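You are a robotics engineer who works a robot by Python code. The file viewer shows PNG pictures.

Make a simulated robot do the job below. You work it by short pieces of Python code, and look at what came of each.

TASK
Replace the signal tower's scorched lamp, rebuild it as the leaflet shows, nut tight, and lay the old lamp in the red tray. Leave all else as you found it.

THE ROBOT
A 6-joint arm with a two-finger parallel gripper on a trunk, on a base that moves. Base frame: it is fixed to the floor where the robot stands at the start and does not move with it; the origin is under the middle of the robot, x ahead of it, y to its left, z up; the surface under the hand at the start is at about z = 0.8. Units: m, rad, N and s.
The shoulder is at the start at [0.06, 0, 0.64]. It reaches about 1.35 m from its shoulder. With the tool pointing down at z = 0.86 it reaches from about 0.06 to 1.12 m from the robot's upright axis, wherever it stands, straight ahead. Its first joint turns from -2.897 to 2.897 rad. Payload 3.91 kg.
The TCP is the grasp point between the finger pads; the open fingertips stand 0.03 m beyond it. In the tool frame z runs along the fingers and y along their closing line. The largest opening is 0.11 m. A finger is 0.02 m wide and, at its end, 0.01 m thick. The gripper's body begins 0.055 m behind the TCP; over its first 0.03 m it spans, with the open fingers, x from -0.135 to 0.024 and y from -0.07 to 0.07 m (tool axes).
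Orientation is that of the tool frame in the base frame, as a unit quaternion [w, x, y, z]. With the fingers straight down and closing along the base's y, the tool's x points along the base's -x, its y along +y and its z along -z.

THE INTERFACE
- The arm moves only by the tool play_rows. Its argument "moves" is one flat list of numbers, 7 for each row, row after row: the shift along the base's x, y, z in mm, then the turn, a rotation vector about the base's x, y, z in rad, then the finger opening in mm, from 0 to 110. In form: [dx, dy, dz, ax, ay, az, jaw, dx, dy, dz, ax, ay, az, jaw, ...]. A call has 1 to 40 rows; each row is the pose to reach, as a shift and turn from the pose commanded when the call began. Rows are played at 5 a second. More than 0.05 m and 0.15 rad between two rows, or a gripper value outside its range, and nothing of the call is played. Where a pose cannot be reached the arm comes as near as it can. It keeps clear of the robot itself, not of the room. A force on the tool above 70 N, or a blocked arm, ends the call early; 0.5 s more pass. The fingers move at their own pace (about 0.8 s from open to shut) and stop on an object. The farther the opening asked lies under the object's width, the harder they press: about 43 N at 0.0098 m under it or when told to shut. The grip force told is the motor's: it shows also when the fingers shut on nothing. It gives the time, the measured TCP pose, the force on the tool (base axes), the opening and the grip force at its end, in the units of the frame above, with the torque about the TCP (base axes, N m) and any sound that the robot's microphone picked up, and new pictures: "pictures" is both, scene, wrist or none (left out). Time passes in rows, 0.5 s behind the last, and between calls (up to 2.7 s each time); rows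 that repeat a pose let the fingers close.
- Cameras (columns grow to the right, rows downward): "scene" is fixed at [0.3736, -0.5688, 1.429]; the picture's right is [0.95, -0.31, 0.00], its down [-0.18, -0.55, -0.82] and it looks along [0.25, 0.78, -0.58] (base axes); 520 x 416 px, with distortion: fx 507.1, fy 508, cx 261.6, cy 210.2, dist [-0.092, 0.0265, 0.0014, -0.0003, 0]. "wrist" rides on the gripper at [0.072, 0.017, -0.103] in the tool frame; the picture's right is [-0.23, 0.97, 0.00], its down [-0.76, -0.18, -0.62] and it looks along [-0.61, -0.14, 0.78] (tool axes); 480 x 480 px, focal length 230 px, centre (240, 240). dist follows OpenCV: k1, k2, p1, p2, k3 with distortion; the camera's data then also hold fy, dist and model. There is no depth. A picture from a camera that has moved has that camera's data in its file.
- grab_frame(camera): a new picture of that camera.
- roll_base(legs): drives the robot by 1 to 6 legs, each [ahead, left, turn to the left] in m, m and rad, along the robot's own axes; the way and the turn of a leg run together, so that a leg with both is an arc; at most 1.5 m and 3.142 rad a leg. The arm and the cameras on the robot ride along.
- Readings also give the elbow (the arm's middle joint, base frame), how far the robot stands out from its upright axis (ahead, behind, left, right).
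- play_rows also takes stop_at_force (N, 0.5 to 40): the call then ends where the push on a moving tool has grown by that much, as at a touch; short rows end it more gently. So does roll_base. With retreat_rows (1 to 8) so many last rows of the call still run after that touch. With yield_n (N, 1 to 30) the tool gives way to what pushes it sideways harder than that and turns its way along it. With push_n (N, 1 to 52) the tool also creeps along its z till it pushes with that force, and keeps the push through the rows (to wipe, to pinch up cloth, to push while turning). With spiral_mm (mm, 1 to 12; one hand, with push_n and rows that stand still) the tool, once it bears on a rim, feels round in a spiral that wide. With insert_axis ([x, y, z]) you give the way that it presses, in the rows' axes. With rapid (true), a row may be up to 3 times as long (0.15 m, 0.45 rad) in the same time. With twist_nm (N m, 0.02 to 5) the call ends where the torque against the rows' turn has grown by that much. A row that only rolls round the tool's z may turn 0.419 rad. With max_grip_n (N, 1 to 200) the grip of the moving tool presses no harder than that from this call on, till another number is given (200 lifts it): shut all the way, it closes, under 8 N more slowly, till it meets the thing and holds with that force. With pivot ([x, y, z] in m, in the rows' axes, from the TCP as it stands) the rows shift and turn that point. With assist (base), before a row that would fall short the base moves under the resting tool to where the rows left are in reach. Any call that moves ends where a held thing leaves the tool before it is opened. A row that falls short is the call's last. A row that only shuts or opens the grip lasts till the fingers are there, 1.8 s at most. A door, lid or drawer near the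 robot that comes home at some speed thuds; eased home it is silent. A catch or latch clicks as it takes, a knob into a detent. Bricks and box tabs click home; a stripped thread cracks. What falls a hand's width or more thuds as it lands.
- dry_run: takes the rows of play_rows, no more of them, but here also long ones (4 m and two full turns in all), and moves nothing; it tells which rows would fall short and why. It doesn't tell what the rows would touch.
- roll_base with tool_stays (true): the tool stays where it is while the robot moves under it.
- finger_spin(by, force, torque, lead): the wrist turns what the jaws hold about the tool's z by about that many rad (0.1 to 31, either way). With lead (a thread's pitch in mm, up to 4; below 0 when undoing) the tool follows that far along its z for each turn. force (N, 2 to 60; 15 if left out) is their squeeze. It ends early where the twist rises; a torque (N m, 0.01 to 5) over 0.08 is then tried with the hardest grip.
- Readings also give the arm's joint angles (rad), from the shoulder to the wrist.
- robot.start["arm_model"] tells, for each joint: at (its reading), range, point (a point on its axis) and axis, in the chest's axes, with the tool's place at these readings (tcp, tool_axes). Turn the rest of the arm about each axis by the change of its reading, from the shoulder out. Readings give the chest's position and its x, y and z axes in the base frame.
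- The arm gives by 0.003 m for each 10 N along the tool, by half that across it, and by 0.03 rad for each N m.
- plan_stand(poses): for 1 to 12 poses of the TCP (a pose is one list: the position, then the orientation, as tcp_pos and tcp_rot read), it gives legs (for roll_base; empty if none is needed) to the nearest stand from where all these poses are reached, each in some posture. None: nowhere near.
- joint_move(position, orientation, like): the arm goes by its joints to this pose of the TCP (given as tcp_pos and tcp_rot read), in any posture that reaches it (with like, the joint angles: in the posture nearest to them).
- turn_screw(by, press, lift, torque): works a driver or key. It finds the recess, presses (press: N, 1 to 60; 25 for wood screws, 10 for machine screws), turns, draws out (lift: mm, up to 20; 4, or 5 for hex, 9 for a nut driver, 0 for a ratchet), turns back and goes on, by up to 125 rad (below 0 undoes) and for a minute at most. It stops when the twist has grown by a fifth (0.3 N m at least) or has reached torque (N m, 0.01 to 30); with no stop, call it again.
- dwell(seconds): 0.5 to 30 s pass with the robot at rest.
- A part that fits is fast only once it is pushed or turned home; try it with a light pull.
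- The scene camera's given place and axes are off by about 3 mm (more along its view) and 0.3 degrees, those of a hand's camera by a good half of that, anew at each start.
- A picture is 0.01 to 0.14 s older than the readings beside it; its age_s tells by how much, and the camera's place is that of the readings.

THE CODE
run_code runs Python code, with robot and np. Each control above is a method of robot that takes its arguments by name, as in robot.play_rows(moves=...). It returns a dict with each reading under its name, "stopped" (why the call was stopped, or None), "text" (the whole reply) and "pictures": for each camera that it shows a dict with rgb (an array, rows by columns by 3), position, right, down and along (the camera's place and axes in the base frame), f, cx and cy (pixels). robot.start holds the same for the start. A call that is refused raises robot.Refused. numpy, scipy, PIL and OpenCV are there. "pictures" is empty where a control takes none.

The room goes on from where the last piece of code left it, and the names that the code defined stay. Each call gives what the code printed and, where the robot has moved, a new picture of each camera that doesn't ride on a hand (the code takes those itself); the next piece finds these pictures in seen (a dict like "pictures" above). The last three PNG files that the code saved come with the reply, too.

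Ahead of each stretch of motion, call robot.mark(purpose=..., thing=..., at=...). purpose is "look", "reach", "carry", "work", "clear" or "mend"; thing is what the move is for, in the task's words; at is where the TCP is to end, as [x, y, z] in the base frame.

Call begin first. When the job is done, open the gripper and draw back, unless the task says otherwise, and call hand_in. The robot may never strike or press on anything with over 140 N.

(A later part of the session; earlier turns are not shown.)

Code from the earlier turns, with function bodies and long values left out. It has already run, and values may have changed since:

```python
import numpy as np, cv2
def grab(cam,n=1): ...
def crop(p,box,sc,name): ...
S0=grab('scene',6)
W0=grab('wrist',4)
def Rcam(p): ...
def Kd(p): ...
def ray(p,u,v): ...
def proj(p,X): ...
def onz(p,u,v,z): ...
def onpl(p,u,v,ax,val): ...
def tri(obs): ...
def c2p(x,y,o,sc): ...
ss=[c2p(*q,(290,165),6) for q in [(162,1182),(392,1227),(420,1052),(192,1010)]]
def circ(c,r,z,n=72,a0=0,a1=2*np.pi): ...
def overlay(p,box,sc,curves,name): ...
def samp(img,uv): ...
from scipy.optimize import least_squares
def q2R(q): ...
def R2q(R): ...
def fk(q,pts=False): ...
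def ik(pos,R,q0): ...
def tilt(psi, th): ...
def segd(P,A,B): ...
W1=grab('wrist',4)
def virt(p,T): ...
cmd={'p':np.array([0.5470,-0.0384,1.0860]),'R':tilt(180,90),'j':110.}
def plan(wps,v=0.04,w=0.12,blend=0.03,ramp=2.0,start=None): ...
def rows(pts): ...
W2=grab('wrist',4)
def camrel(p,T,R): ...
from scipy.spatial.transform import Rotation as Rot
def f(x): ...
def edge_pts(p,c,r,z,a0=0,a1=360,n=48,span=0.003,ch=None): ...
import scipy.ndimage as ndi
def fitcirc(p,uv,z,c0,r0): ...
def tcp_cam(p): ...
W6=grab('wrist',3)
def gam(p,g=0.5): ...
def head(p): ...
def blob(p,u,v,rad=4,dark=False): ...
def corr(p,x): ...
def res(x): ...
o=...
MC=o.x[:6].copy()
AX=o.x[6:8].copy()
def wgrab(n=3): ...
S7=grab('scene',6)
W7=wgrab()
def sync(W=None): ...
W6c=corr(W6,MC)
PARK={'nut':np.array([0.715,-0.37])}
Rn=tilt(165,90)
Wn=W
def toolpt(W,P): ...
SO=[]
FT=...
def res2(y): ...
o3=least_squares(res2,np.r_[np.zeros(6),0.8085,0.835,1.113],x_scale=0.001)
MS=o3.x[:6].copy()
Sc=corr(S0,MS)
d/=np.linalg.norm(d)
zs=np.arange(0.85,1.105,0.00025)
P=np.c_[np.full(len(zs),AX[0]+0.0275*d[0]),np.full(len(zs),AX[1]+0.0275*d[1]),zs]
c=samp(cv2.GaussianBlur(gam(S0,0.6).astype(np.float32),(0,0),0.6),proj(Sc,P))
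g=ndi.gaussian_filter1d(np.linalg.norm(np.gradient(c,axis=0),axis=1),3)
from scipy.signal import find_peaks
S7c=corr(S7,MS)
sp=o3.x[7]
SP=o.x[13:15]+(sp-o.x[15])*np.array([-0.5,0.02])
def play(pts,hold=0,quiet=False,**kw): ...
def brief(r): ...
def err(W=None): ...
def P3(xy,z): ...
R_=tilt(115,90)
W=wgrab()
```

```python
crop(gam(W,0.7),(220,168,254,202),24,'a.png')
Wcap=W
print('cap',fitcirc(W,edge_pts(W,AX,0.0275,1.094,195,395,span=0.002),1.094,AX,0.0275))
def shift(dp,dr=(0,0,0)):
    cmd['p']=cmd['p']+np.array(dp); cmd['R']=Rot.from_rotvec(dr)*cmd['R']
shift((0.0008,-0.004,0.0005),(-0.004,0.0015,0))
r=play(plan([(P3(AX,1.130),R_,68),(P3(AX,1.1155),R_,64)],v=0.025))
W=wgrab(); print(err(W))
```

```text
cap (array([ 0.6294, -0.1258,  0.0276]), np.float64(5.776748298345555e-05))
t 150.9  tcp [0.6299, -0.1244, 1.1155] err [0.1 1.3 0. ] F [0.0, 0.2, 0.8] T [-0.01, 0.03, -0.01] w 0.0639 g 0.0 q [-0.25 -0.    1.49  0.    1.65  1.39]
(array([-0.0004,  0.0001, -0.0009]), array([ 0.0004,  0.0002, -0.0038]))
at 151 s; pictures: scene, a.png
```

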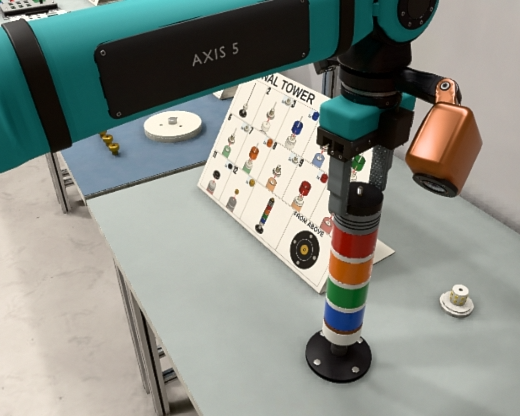

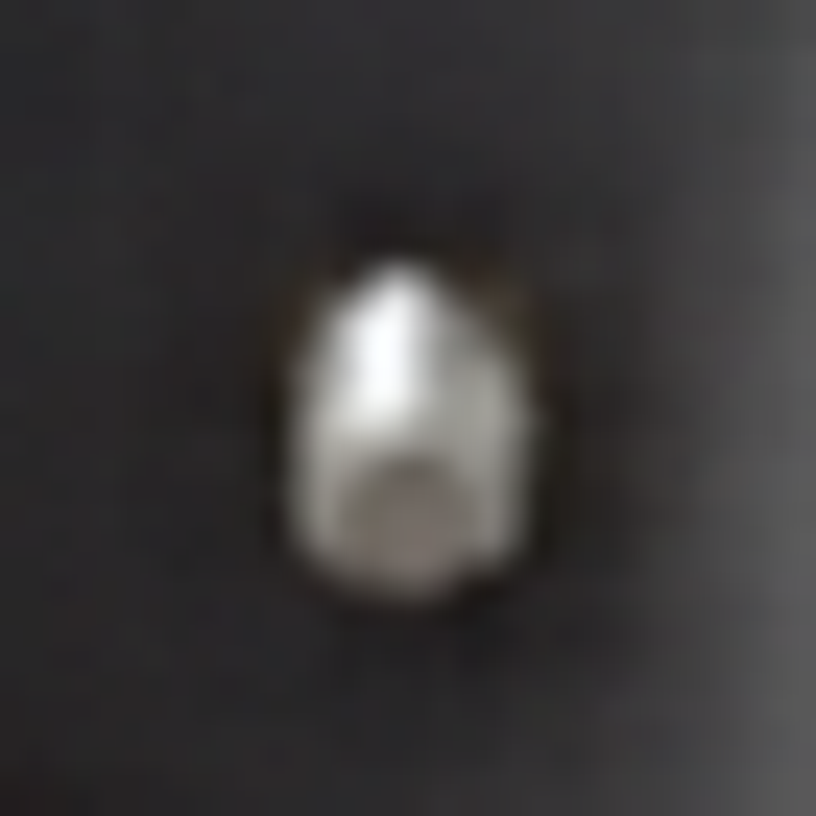

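```python
GR={}
r=play([(cmd['p'],R_,48)],hold=2)
Wg=wgrab(); GR['cap']=dict(W=Wg,tcp=tcp_cam(Wg)); print(GR['cap']['tcp'][0])
robot.mark(purpose='carry',thing="signal tower's cap",at=[0.64,-0.36,0.835])
r=play(plan([(P3(AX,1.145),R_,48)],v=0.02,ramp=1.5))
W=wgrab(); S=corr(grab('scene',4),MS); print(err(W))
crop(gam(S,0.6),(325,140,405,240),10,'a.png'); crop(gam(W,0.7),(170,130,310,280),7,'b.png')
```

```text
t 151.8  tcp [0.6298, -0.1245, 1.1156] err [-0.   1.2  0.1] F [0.01, 0.26, 0.24] T [0.0, 0.01, 0.02] w 0.0549 g 25.9 q [-0.25 -0.    1.49  0.    1.65  1.39]
[ 0.6293 -0.1257  1.1146]
t 153.1  tcp [0.6292, -0.1249, 1.1449] err [-0.6  0.8 -0.1] F [-1.2, -0.4, 0.1] T [0.0, -0.01, -0.01] w 0.0549 g 26.2 q [-0.25  0.    1.43  0.    1.71  1.39]
(array([-0.0008,  0.0008, -0.0001]), array([-0.002 ,  0.004 , -0.0038]))
at 153 s; pictures: scene, a.png, b.png
```

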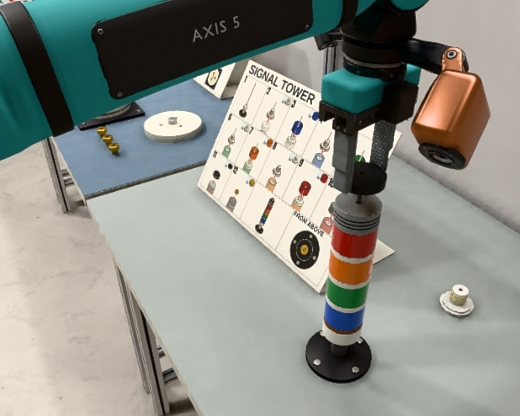

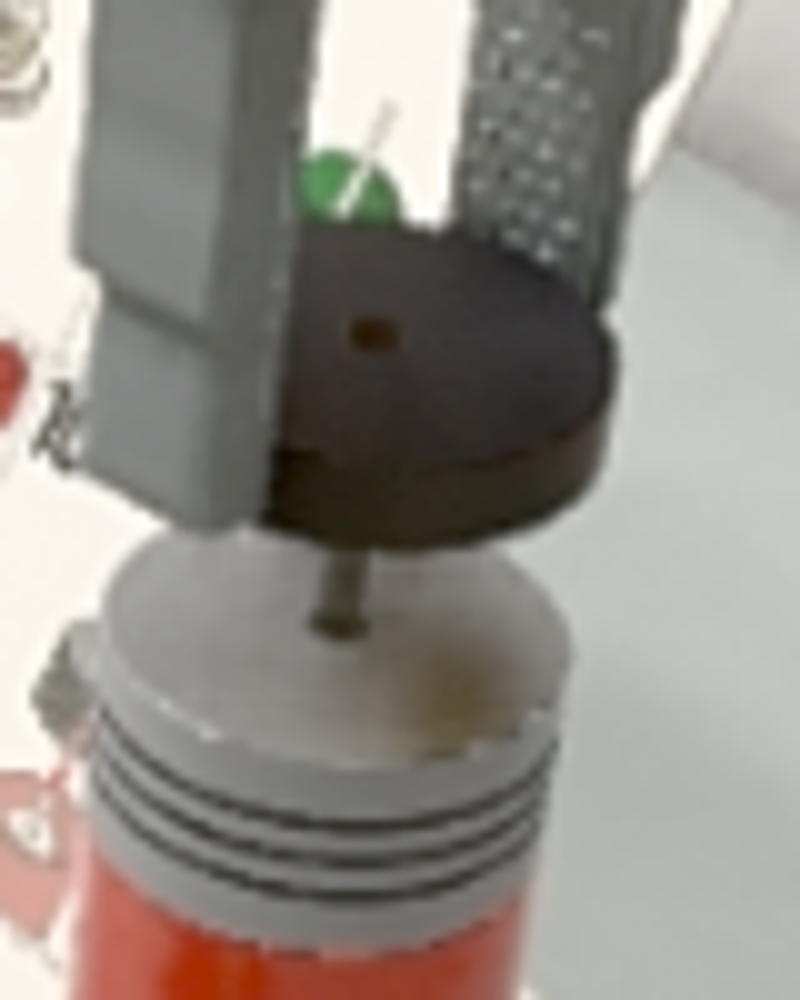

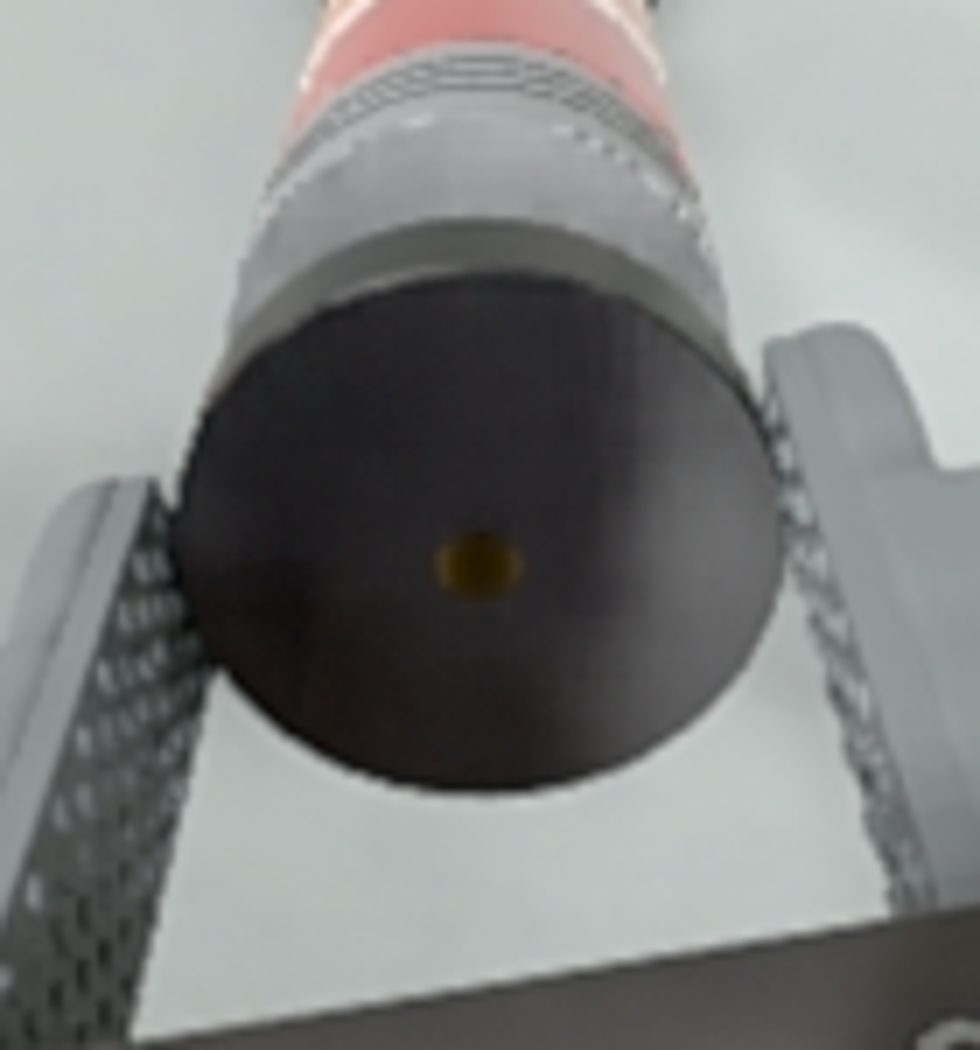

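```python
def setdown(xy,z,R,j,f=2.5,top=0.010,over=0.006):
    zs=np.arange(z+top-0.003,z-over,-0.003)
    return play([(P3(xy,q),R,j) for q in zs],stop_at_force=f)
xy=np.array([0.625,-0.385]); R_=tilt(115,90)
r=play(plan([((0.628,-0.25,1.165),R_),(P3(xy,1.02),R_),(P3(xy,0.843),R_)],blend=0.08))
r=setdown(xy,0.833,R_,48)
W=wgrab(); PARK['cap']=dict(W=W,tcp=tcp_cam(W),cmd=dict(cmd)); print(tcp_cam(W)[0],err(W)); crop(W,(0,0,480,480),2,'a.png')
S=corr(grab('scene',4),MS);crop(gam(S,0.6),(325,170,405,250),10,'b.png')
```

```text
t 157.0  tcp [0.6242, -0.3861, 0.8419] err [-0.8 -1.1 -1.1] F [-1.0, 0.2, -0.6] T [0.02, -0.08, 0.02] w 0.0549 g 25.7 q [0.2  0.02 1.98 0.   1.15 0.94]
t 158.6 STOP: stopped in row 5: the force on the tool changed by as much as was asked; the commanded pos tcp [0.6254, -0.3841, 0.8331] err [0.4 0.9 0. ] F [0.0, 0.1, 0.8] T [0.01, -0.01, -0.01] w 0.0549 g 26.2 q [0.2  0.02 1.99 0.   1.13 0.94]
[ 0.6247 -0.3841  0.8326] (array([-0.0003,  0.0009, -0.0005]), array([-0.0008,  0.0012, -0.0024]))
at 159 s; pictures: scene, a.png, b.png
```

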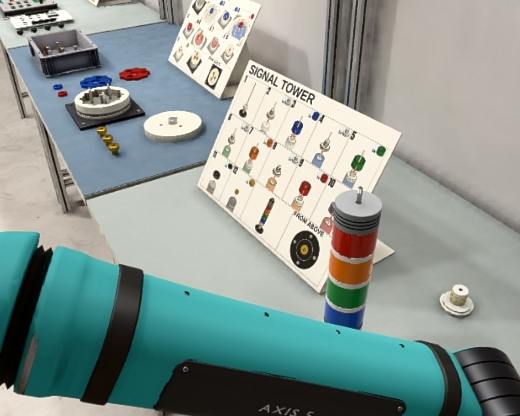

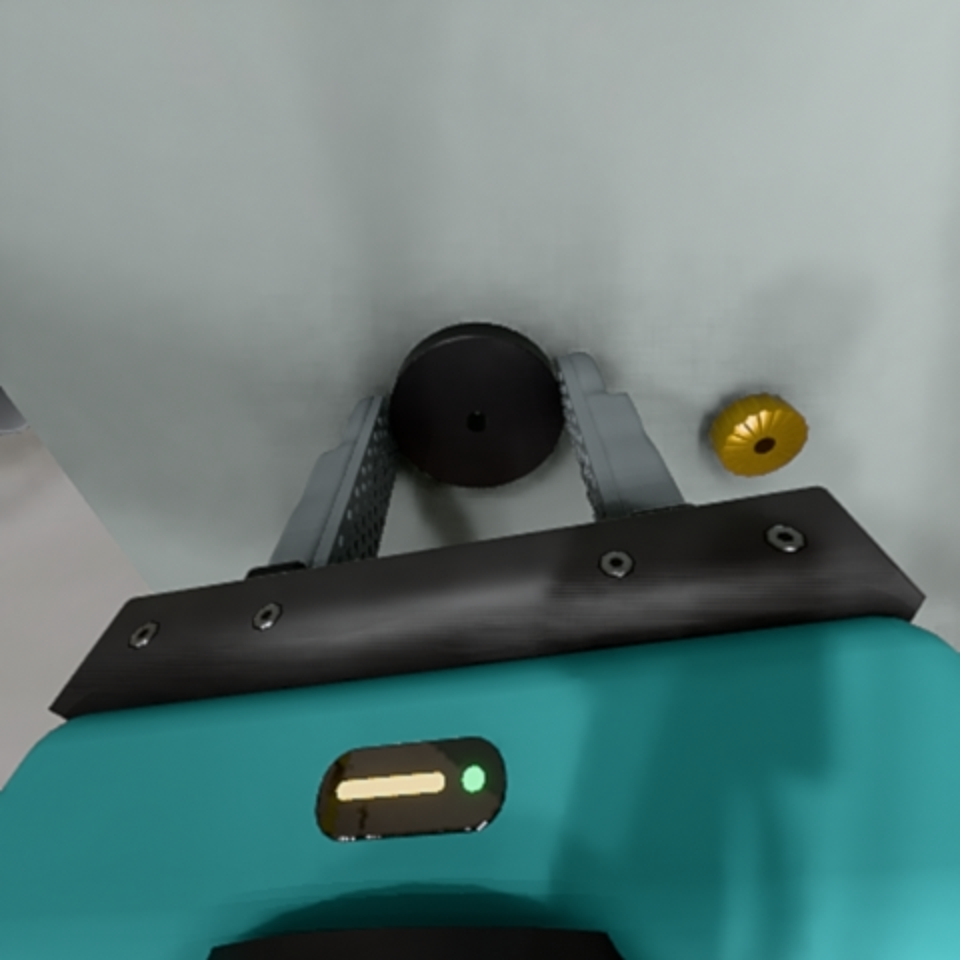

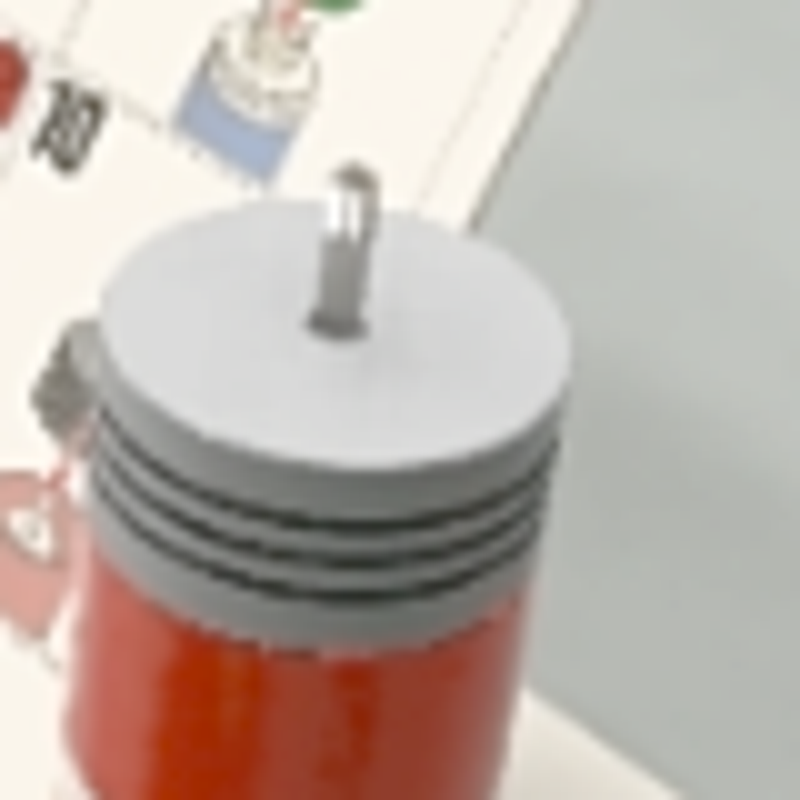

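```python
robot.mark(purpose='clear',thing="signal tower's cap",at=[0.625,-0.385,0.88])
r=play([(cmd['p'],cmd['R'],68)],quiet=True)
robot.mark(purpose='reach',thing="signal tower's buzzer",at=[*AX,1.092])
R_=tilt(90,90)
r=play(plan([(P3(xy,0.96),None,70),((0.628,-0.26,1.17),tilt(100,90),72),(P3(AX,1.175),R_,72),(P3(AX,1.092),R_,68,0.028)],blend=0.06))
W=wgrab(); e=err(W); print(e)
print('buzzer',fitcirc(W,np.vstack([edge_pts(W,AX,0.0275,1.083,35,135,span=0.002),edge_pts(W,AX,0.0275,1.083,240,300,span=0.002)]),1.083,AX,0.0275))
overlay(W,(160,130,320,290),6,[circ(AX,0.0275,1.083)],'a.png')
```

```text
t 164.0  tcp [0.632, -0.1228, 1.093] err [2.2 2.9 1. ] F [0.0, 0.6, 0.2] T [0.03, 0.02, 0.0] w 0.0681 g 0.1 q [-0.25 -0.01  1.54 -0.    1.61  1.82]
(array([ 0.0011, -0.0003,  0.0001]), array([-0.0021, -0.0006,  0.0019]))
buzzer (array([ 0.6301, -0.126 ,  0.0288]), np.float64(0.00010139353729582065))
at 164 s; pictures: scene, a.png
```

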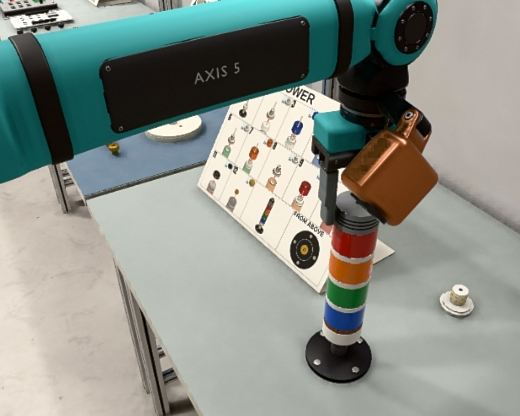

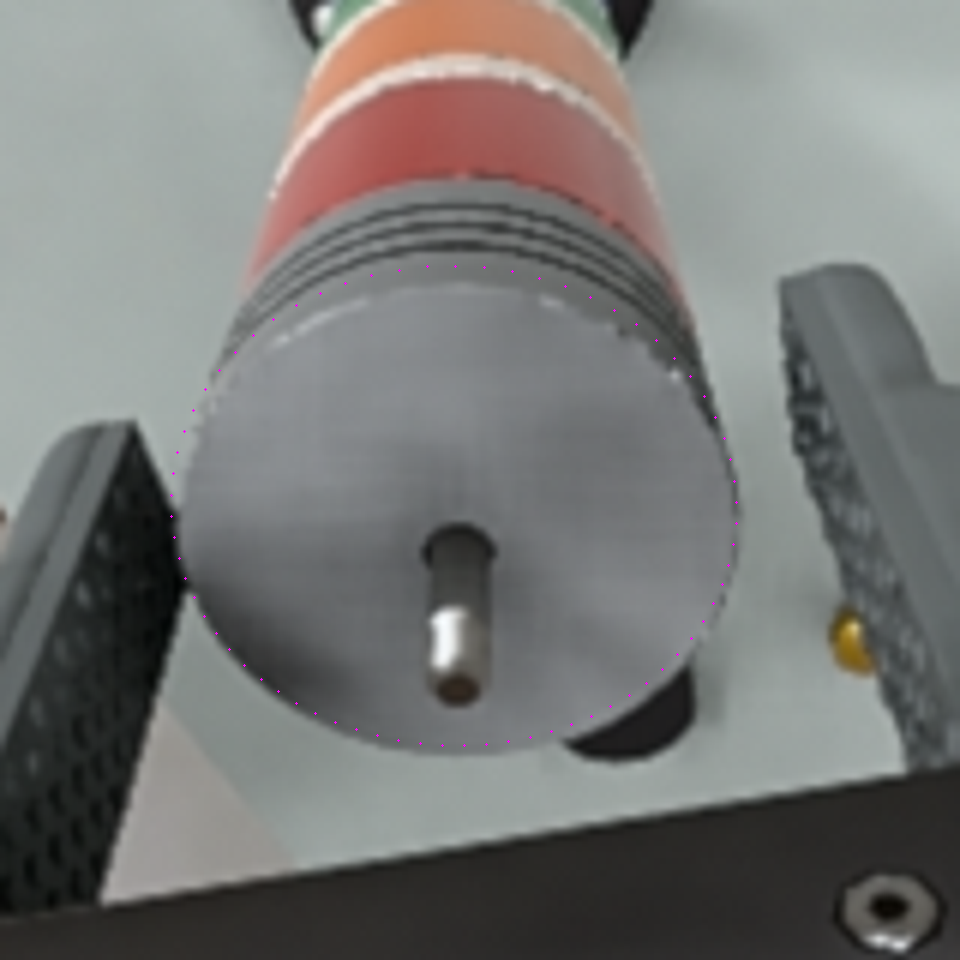

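```python
Wbz=W
TIPOBS=[(Wcap,*c2p(410,522,(220,168),24)),(Wbz,*c2p(457,687,(160,130),6))]
print(tri(TIPOBS)); print([onz(*t,1.103) for t in TIPOBS])
p=cmd['p']-[0.001,0,0]
r=play([(p,R_,48)],hold=2)
Wg=wgrab(); GR['buzzer']=dict(W=Wg,tcp=tcp_cam(Wg)); print(GR['buzzer']['tcp'][0])
xy=np.array([0.53,-0.385]); R2=tilt(50,90)
robot.mark(purpose='carry',thing="signal tower's buzzer",at=[*xy,0.838])
r=play(plan([(P3(p,1.145),R_,48,0.02),(P3(p,1.185),R_,48),((0.57,-0.29,1.17),tilt(72,90)),(P3(xy,1.0),R2),(P3(xy,0.848),R2)],blend=0.06))
r=setdown(xy,0.838,R2,48,top=0.010)
W=wgrab(); PARK['buzzer']=dict(W=W,tcp=tcp_cam(W),cmd=dict(cmd)); print(tcp_cam(W)[0],err(W)); crop(W,(0,0,480,480),2,'a.png')
S=corr(grab('scene',4),MS);crop(gam(S,0.6),(320,175,400,275),10,'b.png')
```

```text
(array([ 0.6297, -0.1262,  1.1052]), [array([0.49, 0.74]), array([-0.93, -0.64])])
[array([ 0.6295, -0.1268,  1.103 ]), array([ 0.6296, -0.1285,  1.103 ])]
t 164.7  tcp [0.6306, -0.1241, 1.0932] err [1.8 1.6 1.2] F [0.2, -0.04, 0.64] T [0.0, -0.04, -0.04] w 0.0549 g 28.7 q [-0.25 -0.01  1.54 -0.    1.61  1.82]
[ 0.6292 -0.1256  1.0916]
t 169.6  tcp [0.5306, -0.3842, 0.8479] err [ 0.6  0.8 -0.1] F [-0.5, -0.3, -0.8] T [0.0, 0.01, -0.03] w 0.0549 g 28.6 q [ 0.24 -0.14  2.13  0.01  1.16  2.03]
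t 171.3 STOP: stopped in row 5: the force on the tool changed by as much as was asked; the commanded pos tcp [0.5296, -0.3843, 0.8372] err [-0.4  0.7  0. ] F [1.1, 0.2, 0.1] T [-0.02, 0.0, -0.01] w 0.0549 g 29.0 q [ 0.24 -0.13  2.14  0.    1.13  2.03]
[ 0.5274 -0.3853  0.8371] (array([-0.0026, -0.0003, -0.0001]), array([ 0.0037,  0.0004, -0.0011]))
at 171 s; pictures: scene, a.png, b.png
```

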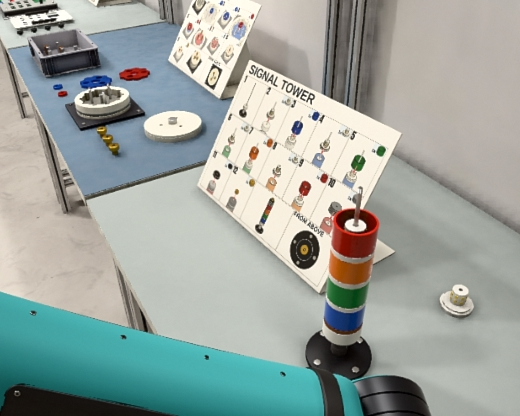

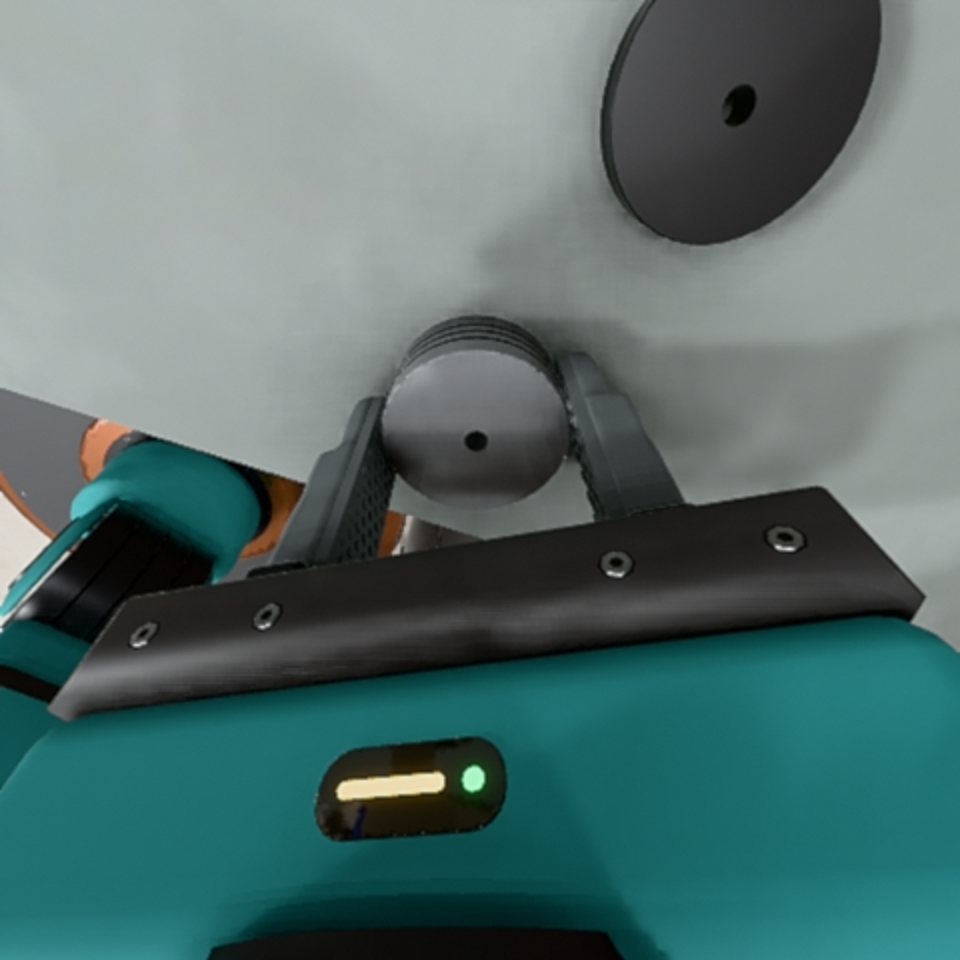

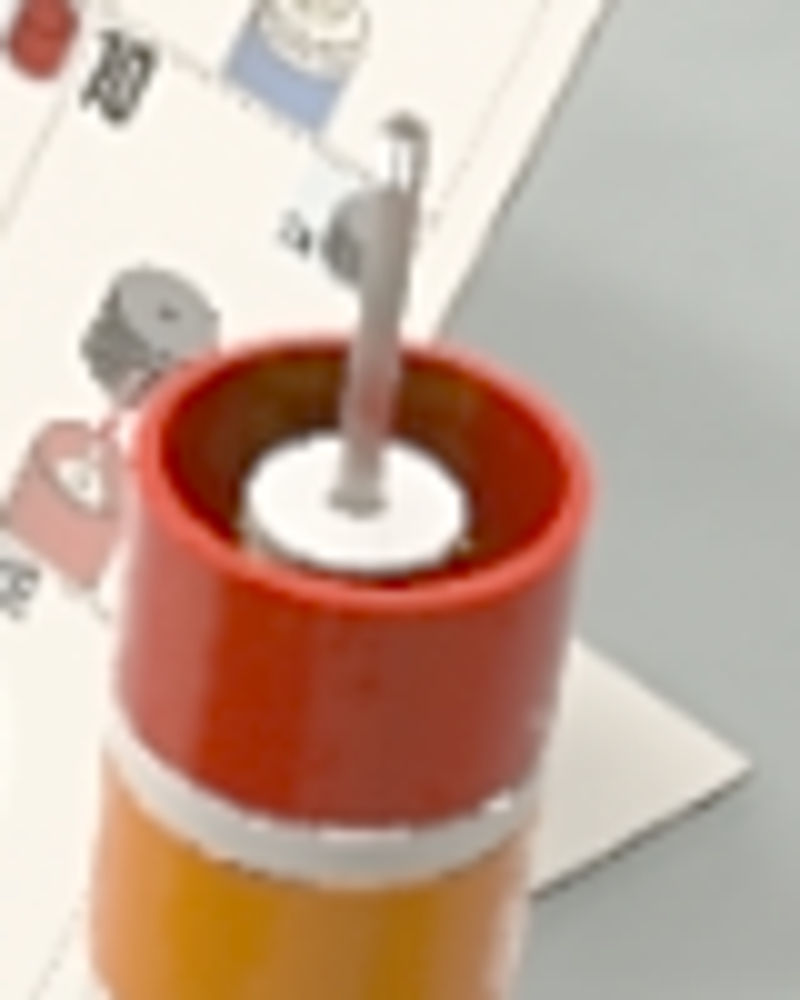

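```python
robot.mark(purpose='clear',thing="signal tower's buzzer",at=[*xy,0.89])
r=play([(cmd['p'],cmd['R'],68)],quiet=True)
robot.mark(purpose='reach',thing="red lens",at=[*AX,1.065])
R_=tilt(55,90)
r=play(plan([(P3(xy,0.96),None,70),((0.58,-0.26,1.165),R_,72),(P3(AX,1.17),R_,72),(P3(AX,1.065),R_,68,0.028)],blend=0.06))
W=wgrab(); e=err(W); print(e)
overlay(W,(160,130,320,290),6,[circ(AX,0.0275,1.056),circ(AX,0.013,1.05)],'a.png')
```

```text
t 176.1  tcp [0.6309, -0.1235, 1.0636] err [ 1.1  2.2 -1.4] F [-0.6, -0.2, 0.0] T [-0.02, -0.01, 0.02] w 0.0683 g 0.0 q [-0.25 -0.01  1.6   0.    1.55  2.44]
(array([-0.0015,  0.0011, -0.001 ]), array([ 0.0033, -0.0004, -0.0004]))
at 176 s; pictures: scene, a.png
```

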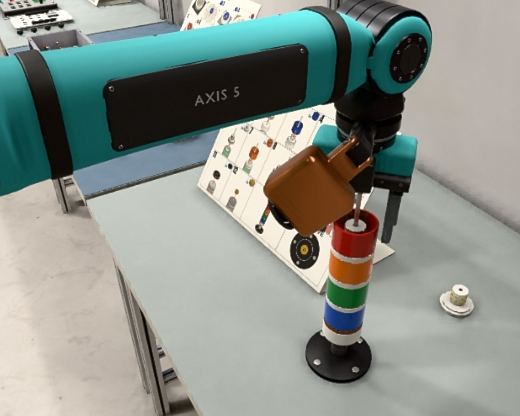

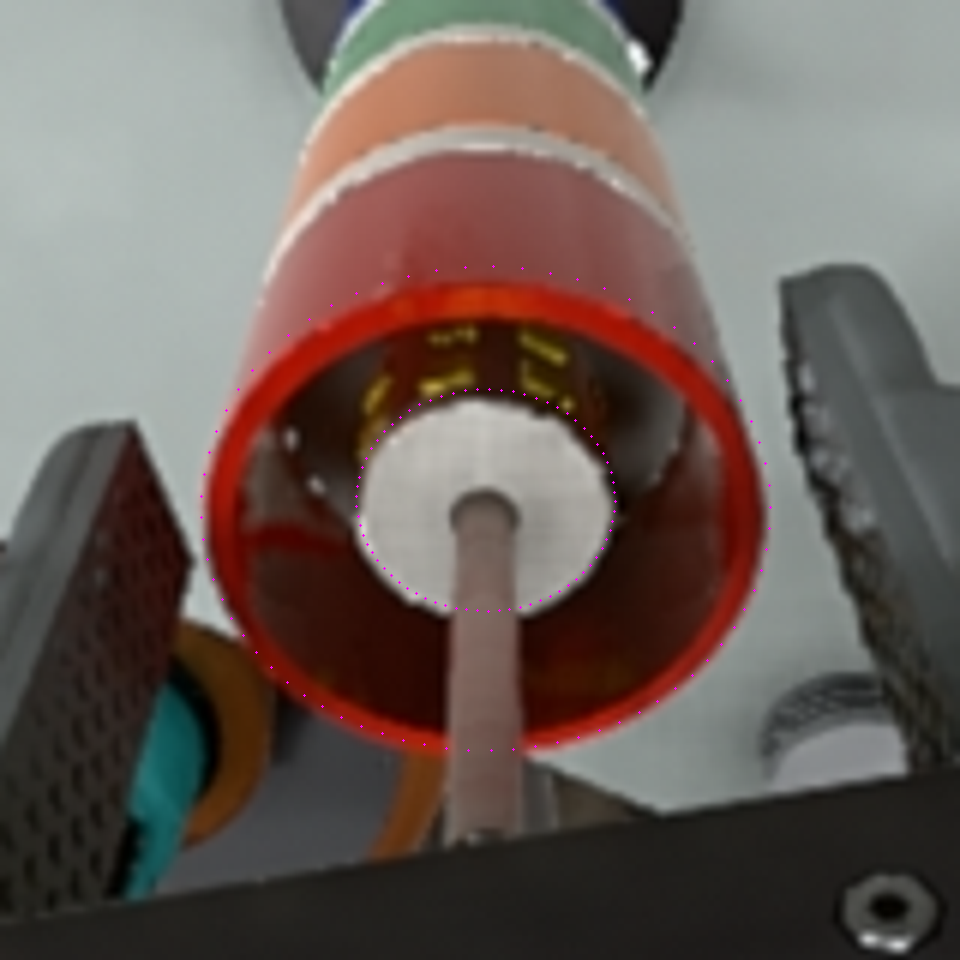

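```python
Wred=W
print('red',fitcirc(W,edge_pts(W,AX,0.027,1.057,0,360,span=0.0015),1.057,AX,0.027))
p=cmd['p']-[e[0][0],e[0][1],0]*np.array(0.8)
r=play([(p,R_,49)],hold=2)
Wg=wgrab(); GR['red']=dict(W=Wg,tcp=tcp_cam(Wg)); print(GR['red']['tcp'][0])
xy=np.array([0.615,-0.29]); R2=tilt(45,90)
robot.mark(purpose='carry',thing="red lens",at=[*xy,0.846])
r=play(plan([(P3(p,1.09),R_,49,0.02),(P3(p,1.195),R_,49),((0.618,-0.27,1.19),R2),(P3(xy,1.05),R2),(P3(xy,0.856),R2)],blend=0.035))
r=setdown(xy,0.846,R2,49,top=0.010)
W=wgrab(); PARK['red']=dict(W=W,tcp=tcp_cam(W),cmd=dict(cmd)); print(tcp_cam(W)[0],err(W)); crop(W,(0,0,480,480),2,'a.png')
S=corr(grab('scene',4),MS);crop(gam(S,0.8),(320,175,400,285),10,'b.png')
```

```text
red (array([ 0.6294, -0.1258,  0.0269]), np.float64(0.0001471925166914318))
t 177.2  tcp [0.6326, -0.1253, 1.0668] err [1.6 1.3 1.8] F [-0.12, -0.13, -0.11] T [-0.02, -0.01, 0.03] w 0.0543 g 21.6 q [-0.25 -0.01  1.6   0.    1.56  2.43]
[ 0.6304 -0.1261  1.064 ]
t 181.3  tcp [0.6151, -0.2891, 0.8565] err [0.1 0.9 0.5] F [0.4, -0.7, 0.6] T [0.01, 0.01, -0.02] w 0.0543 g 21.5 q [ 0.04 -0.03  2.    0.    1.17  2.33]
t 183.1 STOP: stopped in row 5: the force on the tool changed by as much as was asked; the commanded pos tcp [0.6149, -0.2877, 0.8449] err [-0.1  2.3  0. ] F [-0.1, -0.9, 1.1] T [0.06, 0.0, 0.03] w 0.0543 g 21.2 q [ 0.04 -0.02  2.01  0.    1.14  2.32]
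[ 0.6126 -0.2906  0.8446] (array([-0.0024, -0.0006, -0.0003]), array([-0.0024, -0.0008,  0.0006]))
at 183 s; pictures: scene, a.png, b.png
```

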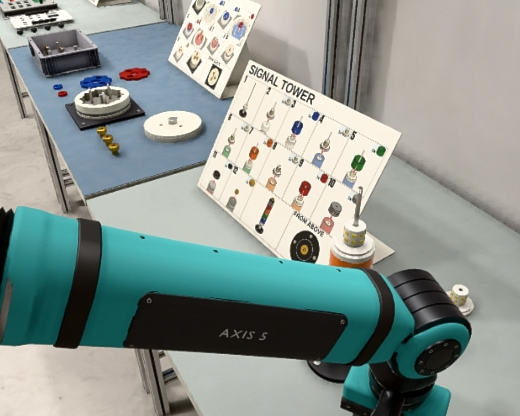

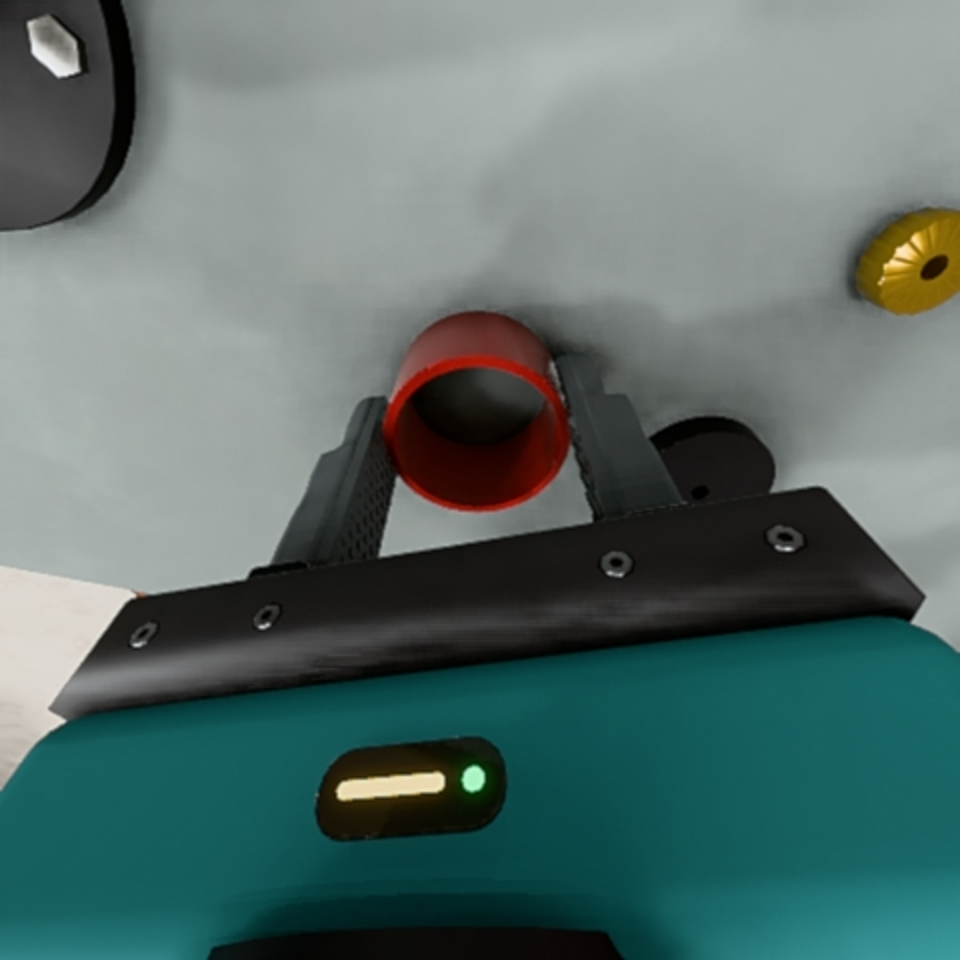

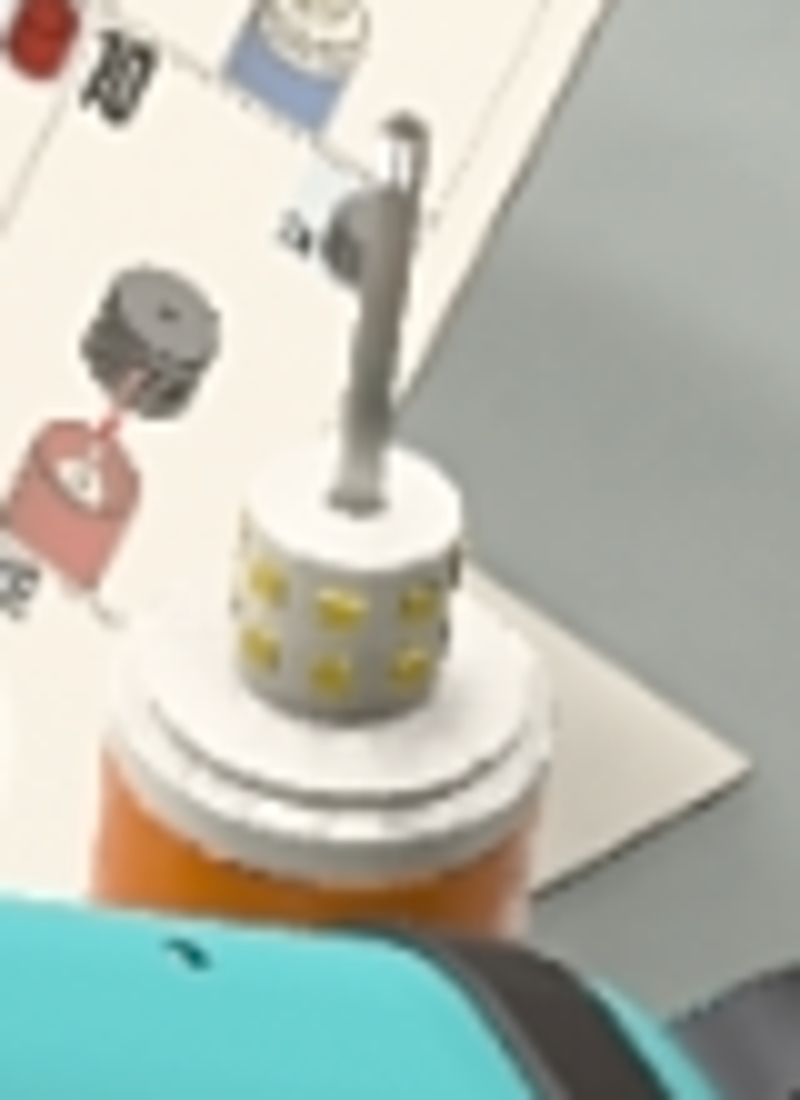

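```python
robot.mark(purpose='clear',thing="red lens",at=[*xy,0.90])
r=play([(cmd['p'],cmd['R'],68)],quiet=True)
robot.mark(purpose='reach',thing="top lamp",at=[*AX,1.061])
R_=tilt(55,90)
r=play(plan([(P3(xy,0.93),None,68),(P3(xy,1.09),None,55),((0.62,-0.24,1.17),R_,48),(P3(AX,1.17),R_,44),(P3(AX,1.061),R_,40,0.028)],blend=0.05))
W=wgrab(); e=err(W); print(e)
overlay(W,(160,130,320,290),6,[circ(AX,0.027,1.0205),circ(AX,0.0235,1.0245),circ(AX,0.013,1.050)],'a.png')
```

```text
t 187.7  tcp [0.6274, -0.1243, 1.0606] err [-2.4  1.4 -0.4] F [-0.2, 0.1, -0.3] T [0.02, 0.01, 0.0] w 0.0403 g 0.0 q [-0.25 -0.02  1.61  0.    1.55  2.43]
(array([-0.0048,  0.0009, -0.0008]), array([-0.0005, -0.0013,  0.0007]))
at 188 s; pictures: scene, a.png
```

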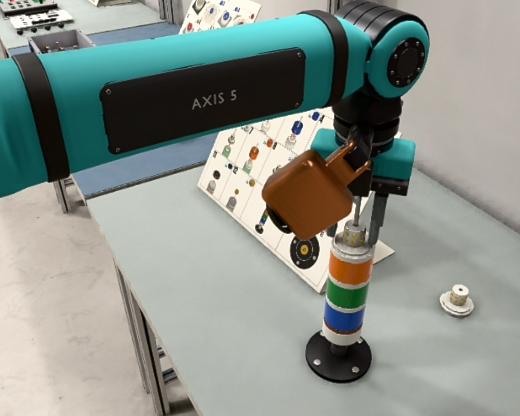

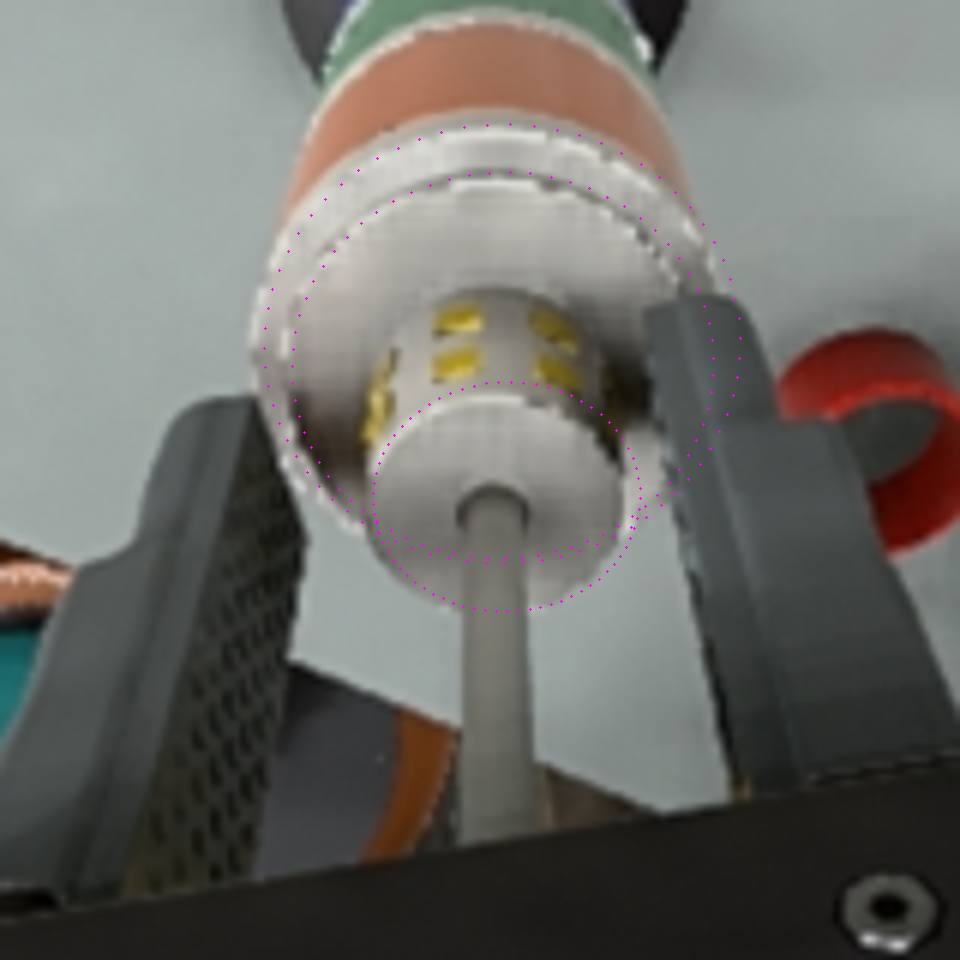

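```python
Wl4=W
c,q=fitcirc(W,edge_pts(W,AX-[0.0013,0],0.0125,1.051,0,110,span=0.0015).tolist()+edge_pts(W,AX-[0.0013,0],0.0125,1.051,130,200,span=0.0015).tolist()+edge_pts(W,AX-[0.0013,0],0.0125,1.051,270,330,span=0.0015).tolist(),1.051,AX,0.0125)
print(c,q,onz(W,*c2p(494,514,(160,130),6),1.051))
d=c[:2]-tcp_cam(W)[0][:2]; print(d)
Wx=wgrab(1); print(tcp_cam(Wx)[0],tcp_cam(W)[0])
p=cmd['p']+np.r_[d,0]
r=play([(p,R_,34),(p,R_,19)],hold=2)
Wg=wgrab(); GR['L4']=dict(W=Wg,tcp=tcp_cam(Wg)); print(GR['L4']['tcp'][0],err(Wg))
overlay(Wg,(160,130,320,290),6,[circ(AX,0.027,1.0205),circ(AX,0.0235,1.0245),circ(AX,0.0125,1.051)],'a.png')
```

```text
[ 0.6288 -0.1249  0.0126] 9.867636351617703e-05 [ 0.6286 -0.1251  1.051 ]
[ 0.0038 -0.    ]
[ 0.625  -0.1248  1.0602] [ 0.625  -0.1248  1.0602]
t 188.8  tcp [0.6326, -0.1249, 1.0622] err [-1.   0.8  1.2] F [-4.55, -3.22, 1.15] T [-0.03, 0.08, 0.01] w 0.025 g 23.7 q [-0.25 -0.01  1.6   0.    1.55  2.43]
[ 0.629 -0.126  1.061] (array([-0.0047, -0.0002,  0.    ]), array([-0.0021,  0.0033,  0.0001]))
at 189 s; pictures: scene, a.png
```

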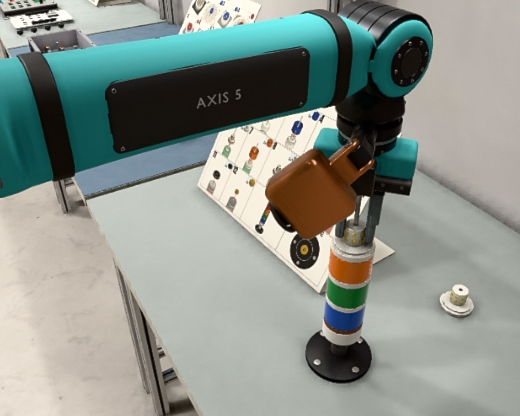

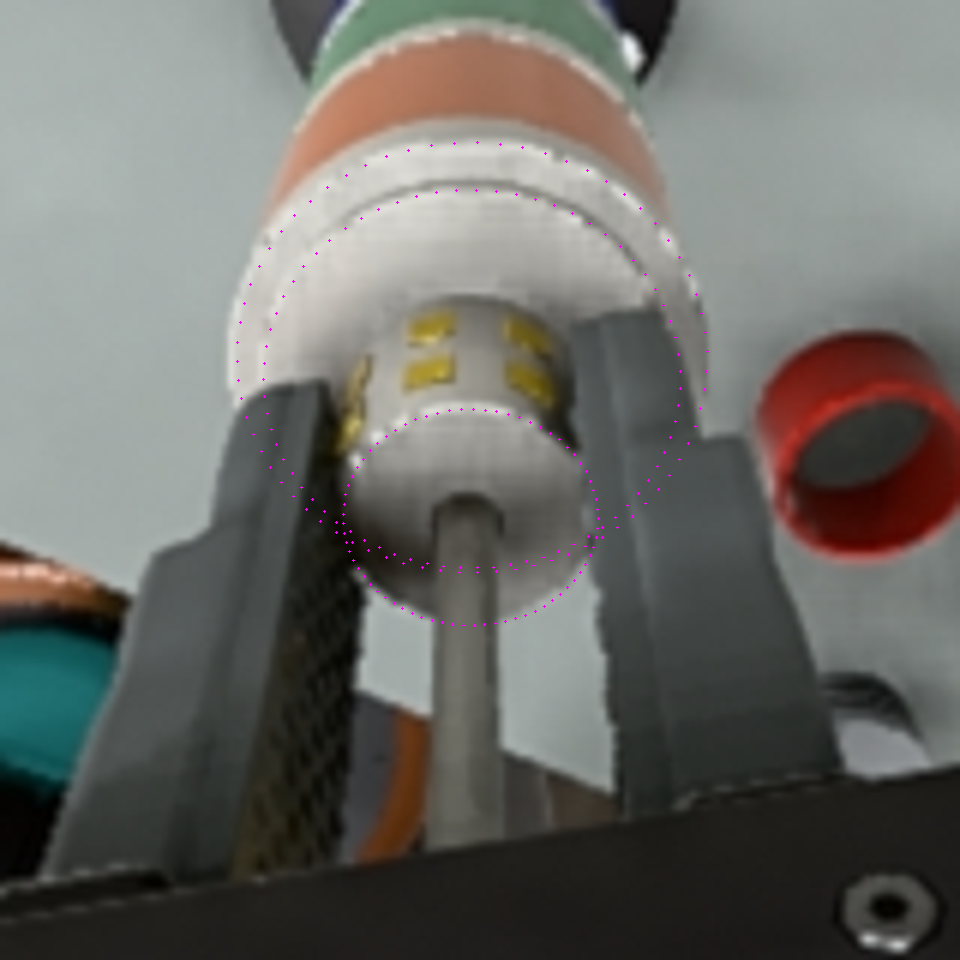

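```python
p=cmd['p']+[-0.0007,-0.0005,0]
xy=np.array([0.52,-0.29]); R2=tilt(45,90)
robot.mark(purpose='carry',thing="top lamp",at=[*xy,0.85])
r=play(plan([(P3(p,1.065),R_,17,0.015),(P3(p,1.16),R_,17,0.025),(P3(p,1.195),R_,17),((0.55,-0.26,1.19),R2),(P3(xy,1.05),R2),(P3(xy,0.861),R2)],blend=0.03))
W=wgrab(); crop(W,(160,130,320,290),6,'c.png')
r=setdown(xy,0.849,R2,17,top=0.012)
W=wgrab(); PARK['L4']=dict(W=W,tcp=tcp_cam(W),cmd=dict(cmd)); print(tcp_cam(W)[0],err(W)); crop(W,(0,0,480,480),2,'a.png')
S=corr(grab('scene',4),MS);crop(gam(S,0.8),(320,175,400,295),10,'b.png')
```

```text
t 193.1  tcp [0.5193, -0.2882, 0.8609] err [-0.7  1.8 -0.1] F [0.8, 1.1, -0.2] T [0.01, 0.0, -0.04] w 0.0249 g 33.8 q [ 0.04 -0.19  2.15 -0.    1.18  2.32]
t 194.8 STOP: stopped in row 6: the force on the tool changed by as much as was asked; the commanded pos tcp [0.52, -0.2896, 0.8489] err [0.  0.4 0. ] F [0.0, -0.1, 1.5] T [-0.02, -0.01, 0.0] w 0.0249 g 33.8 q [ 0.04 -0.18  2.16 -0.    1.16  2.32]
[ 0.5184 -0.2896  0.8475] (array([-0.0016,  0.0004, -0.0014]), array([-0.0025,  0.002 ,  0.0013]))
at 195 s; pictures: scene, c.png, a.png, b.png
```

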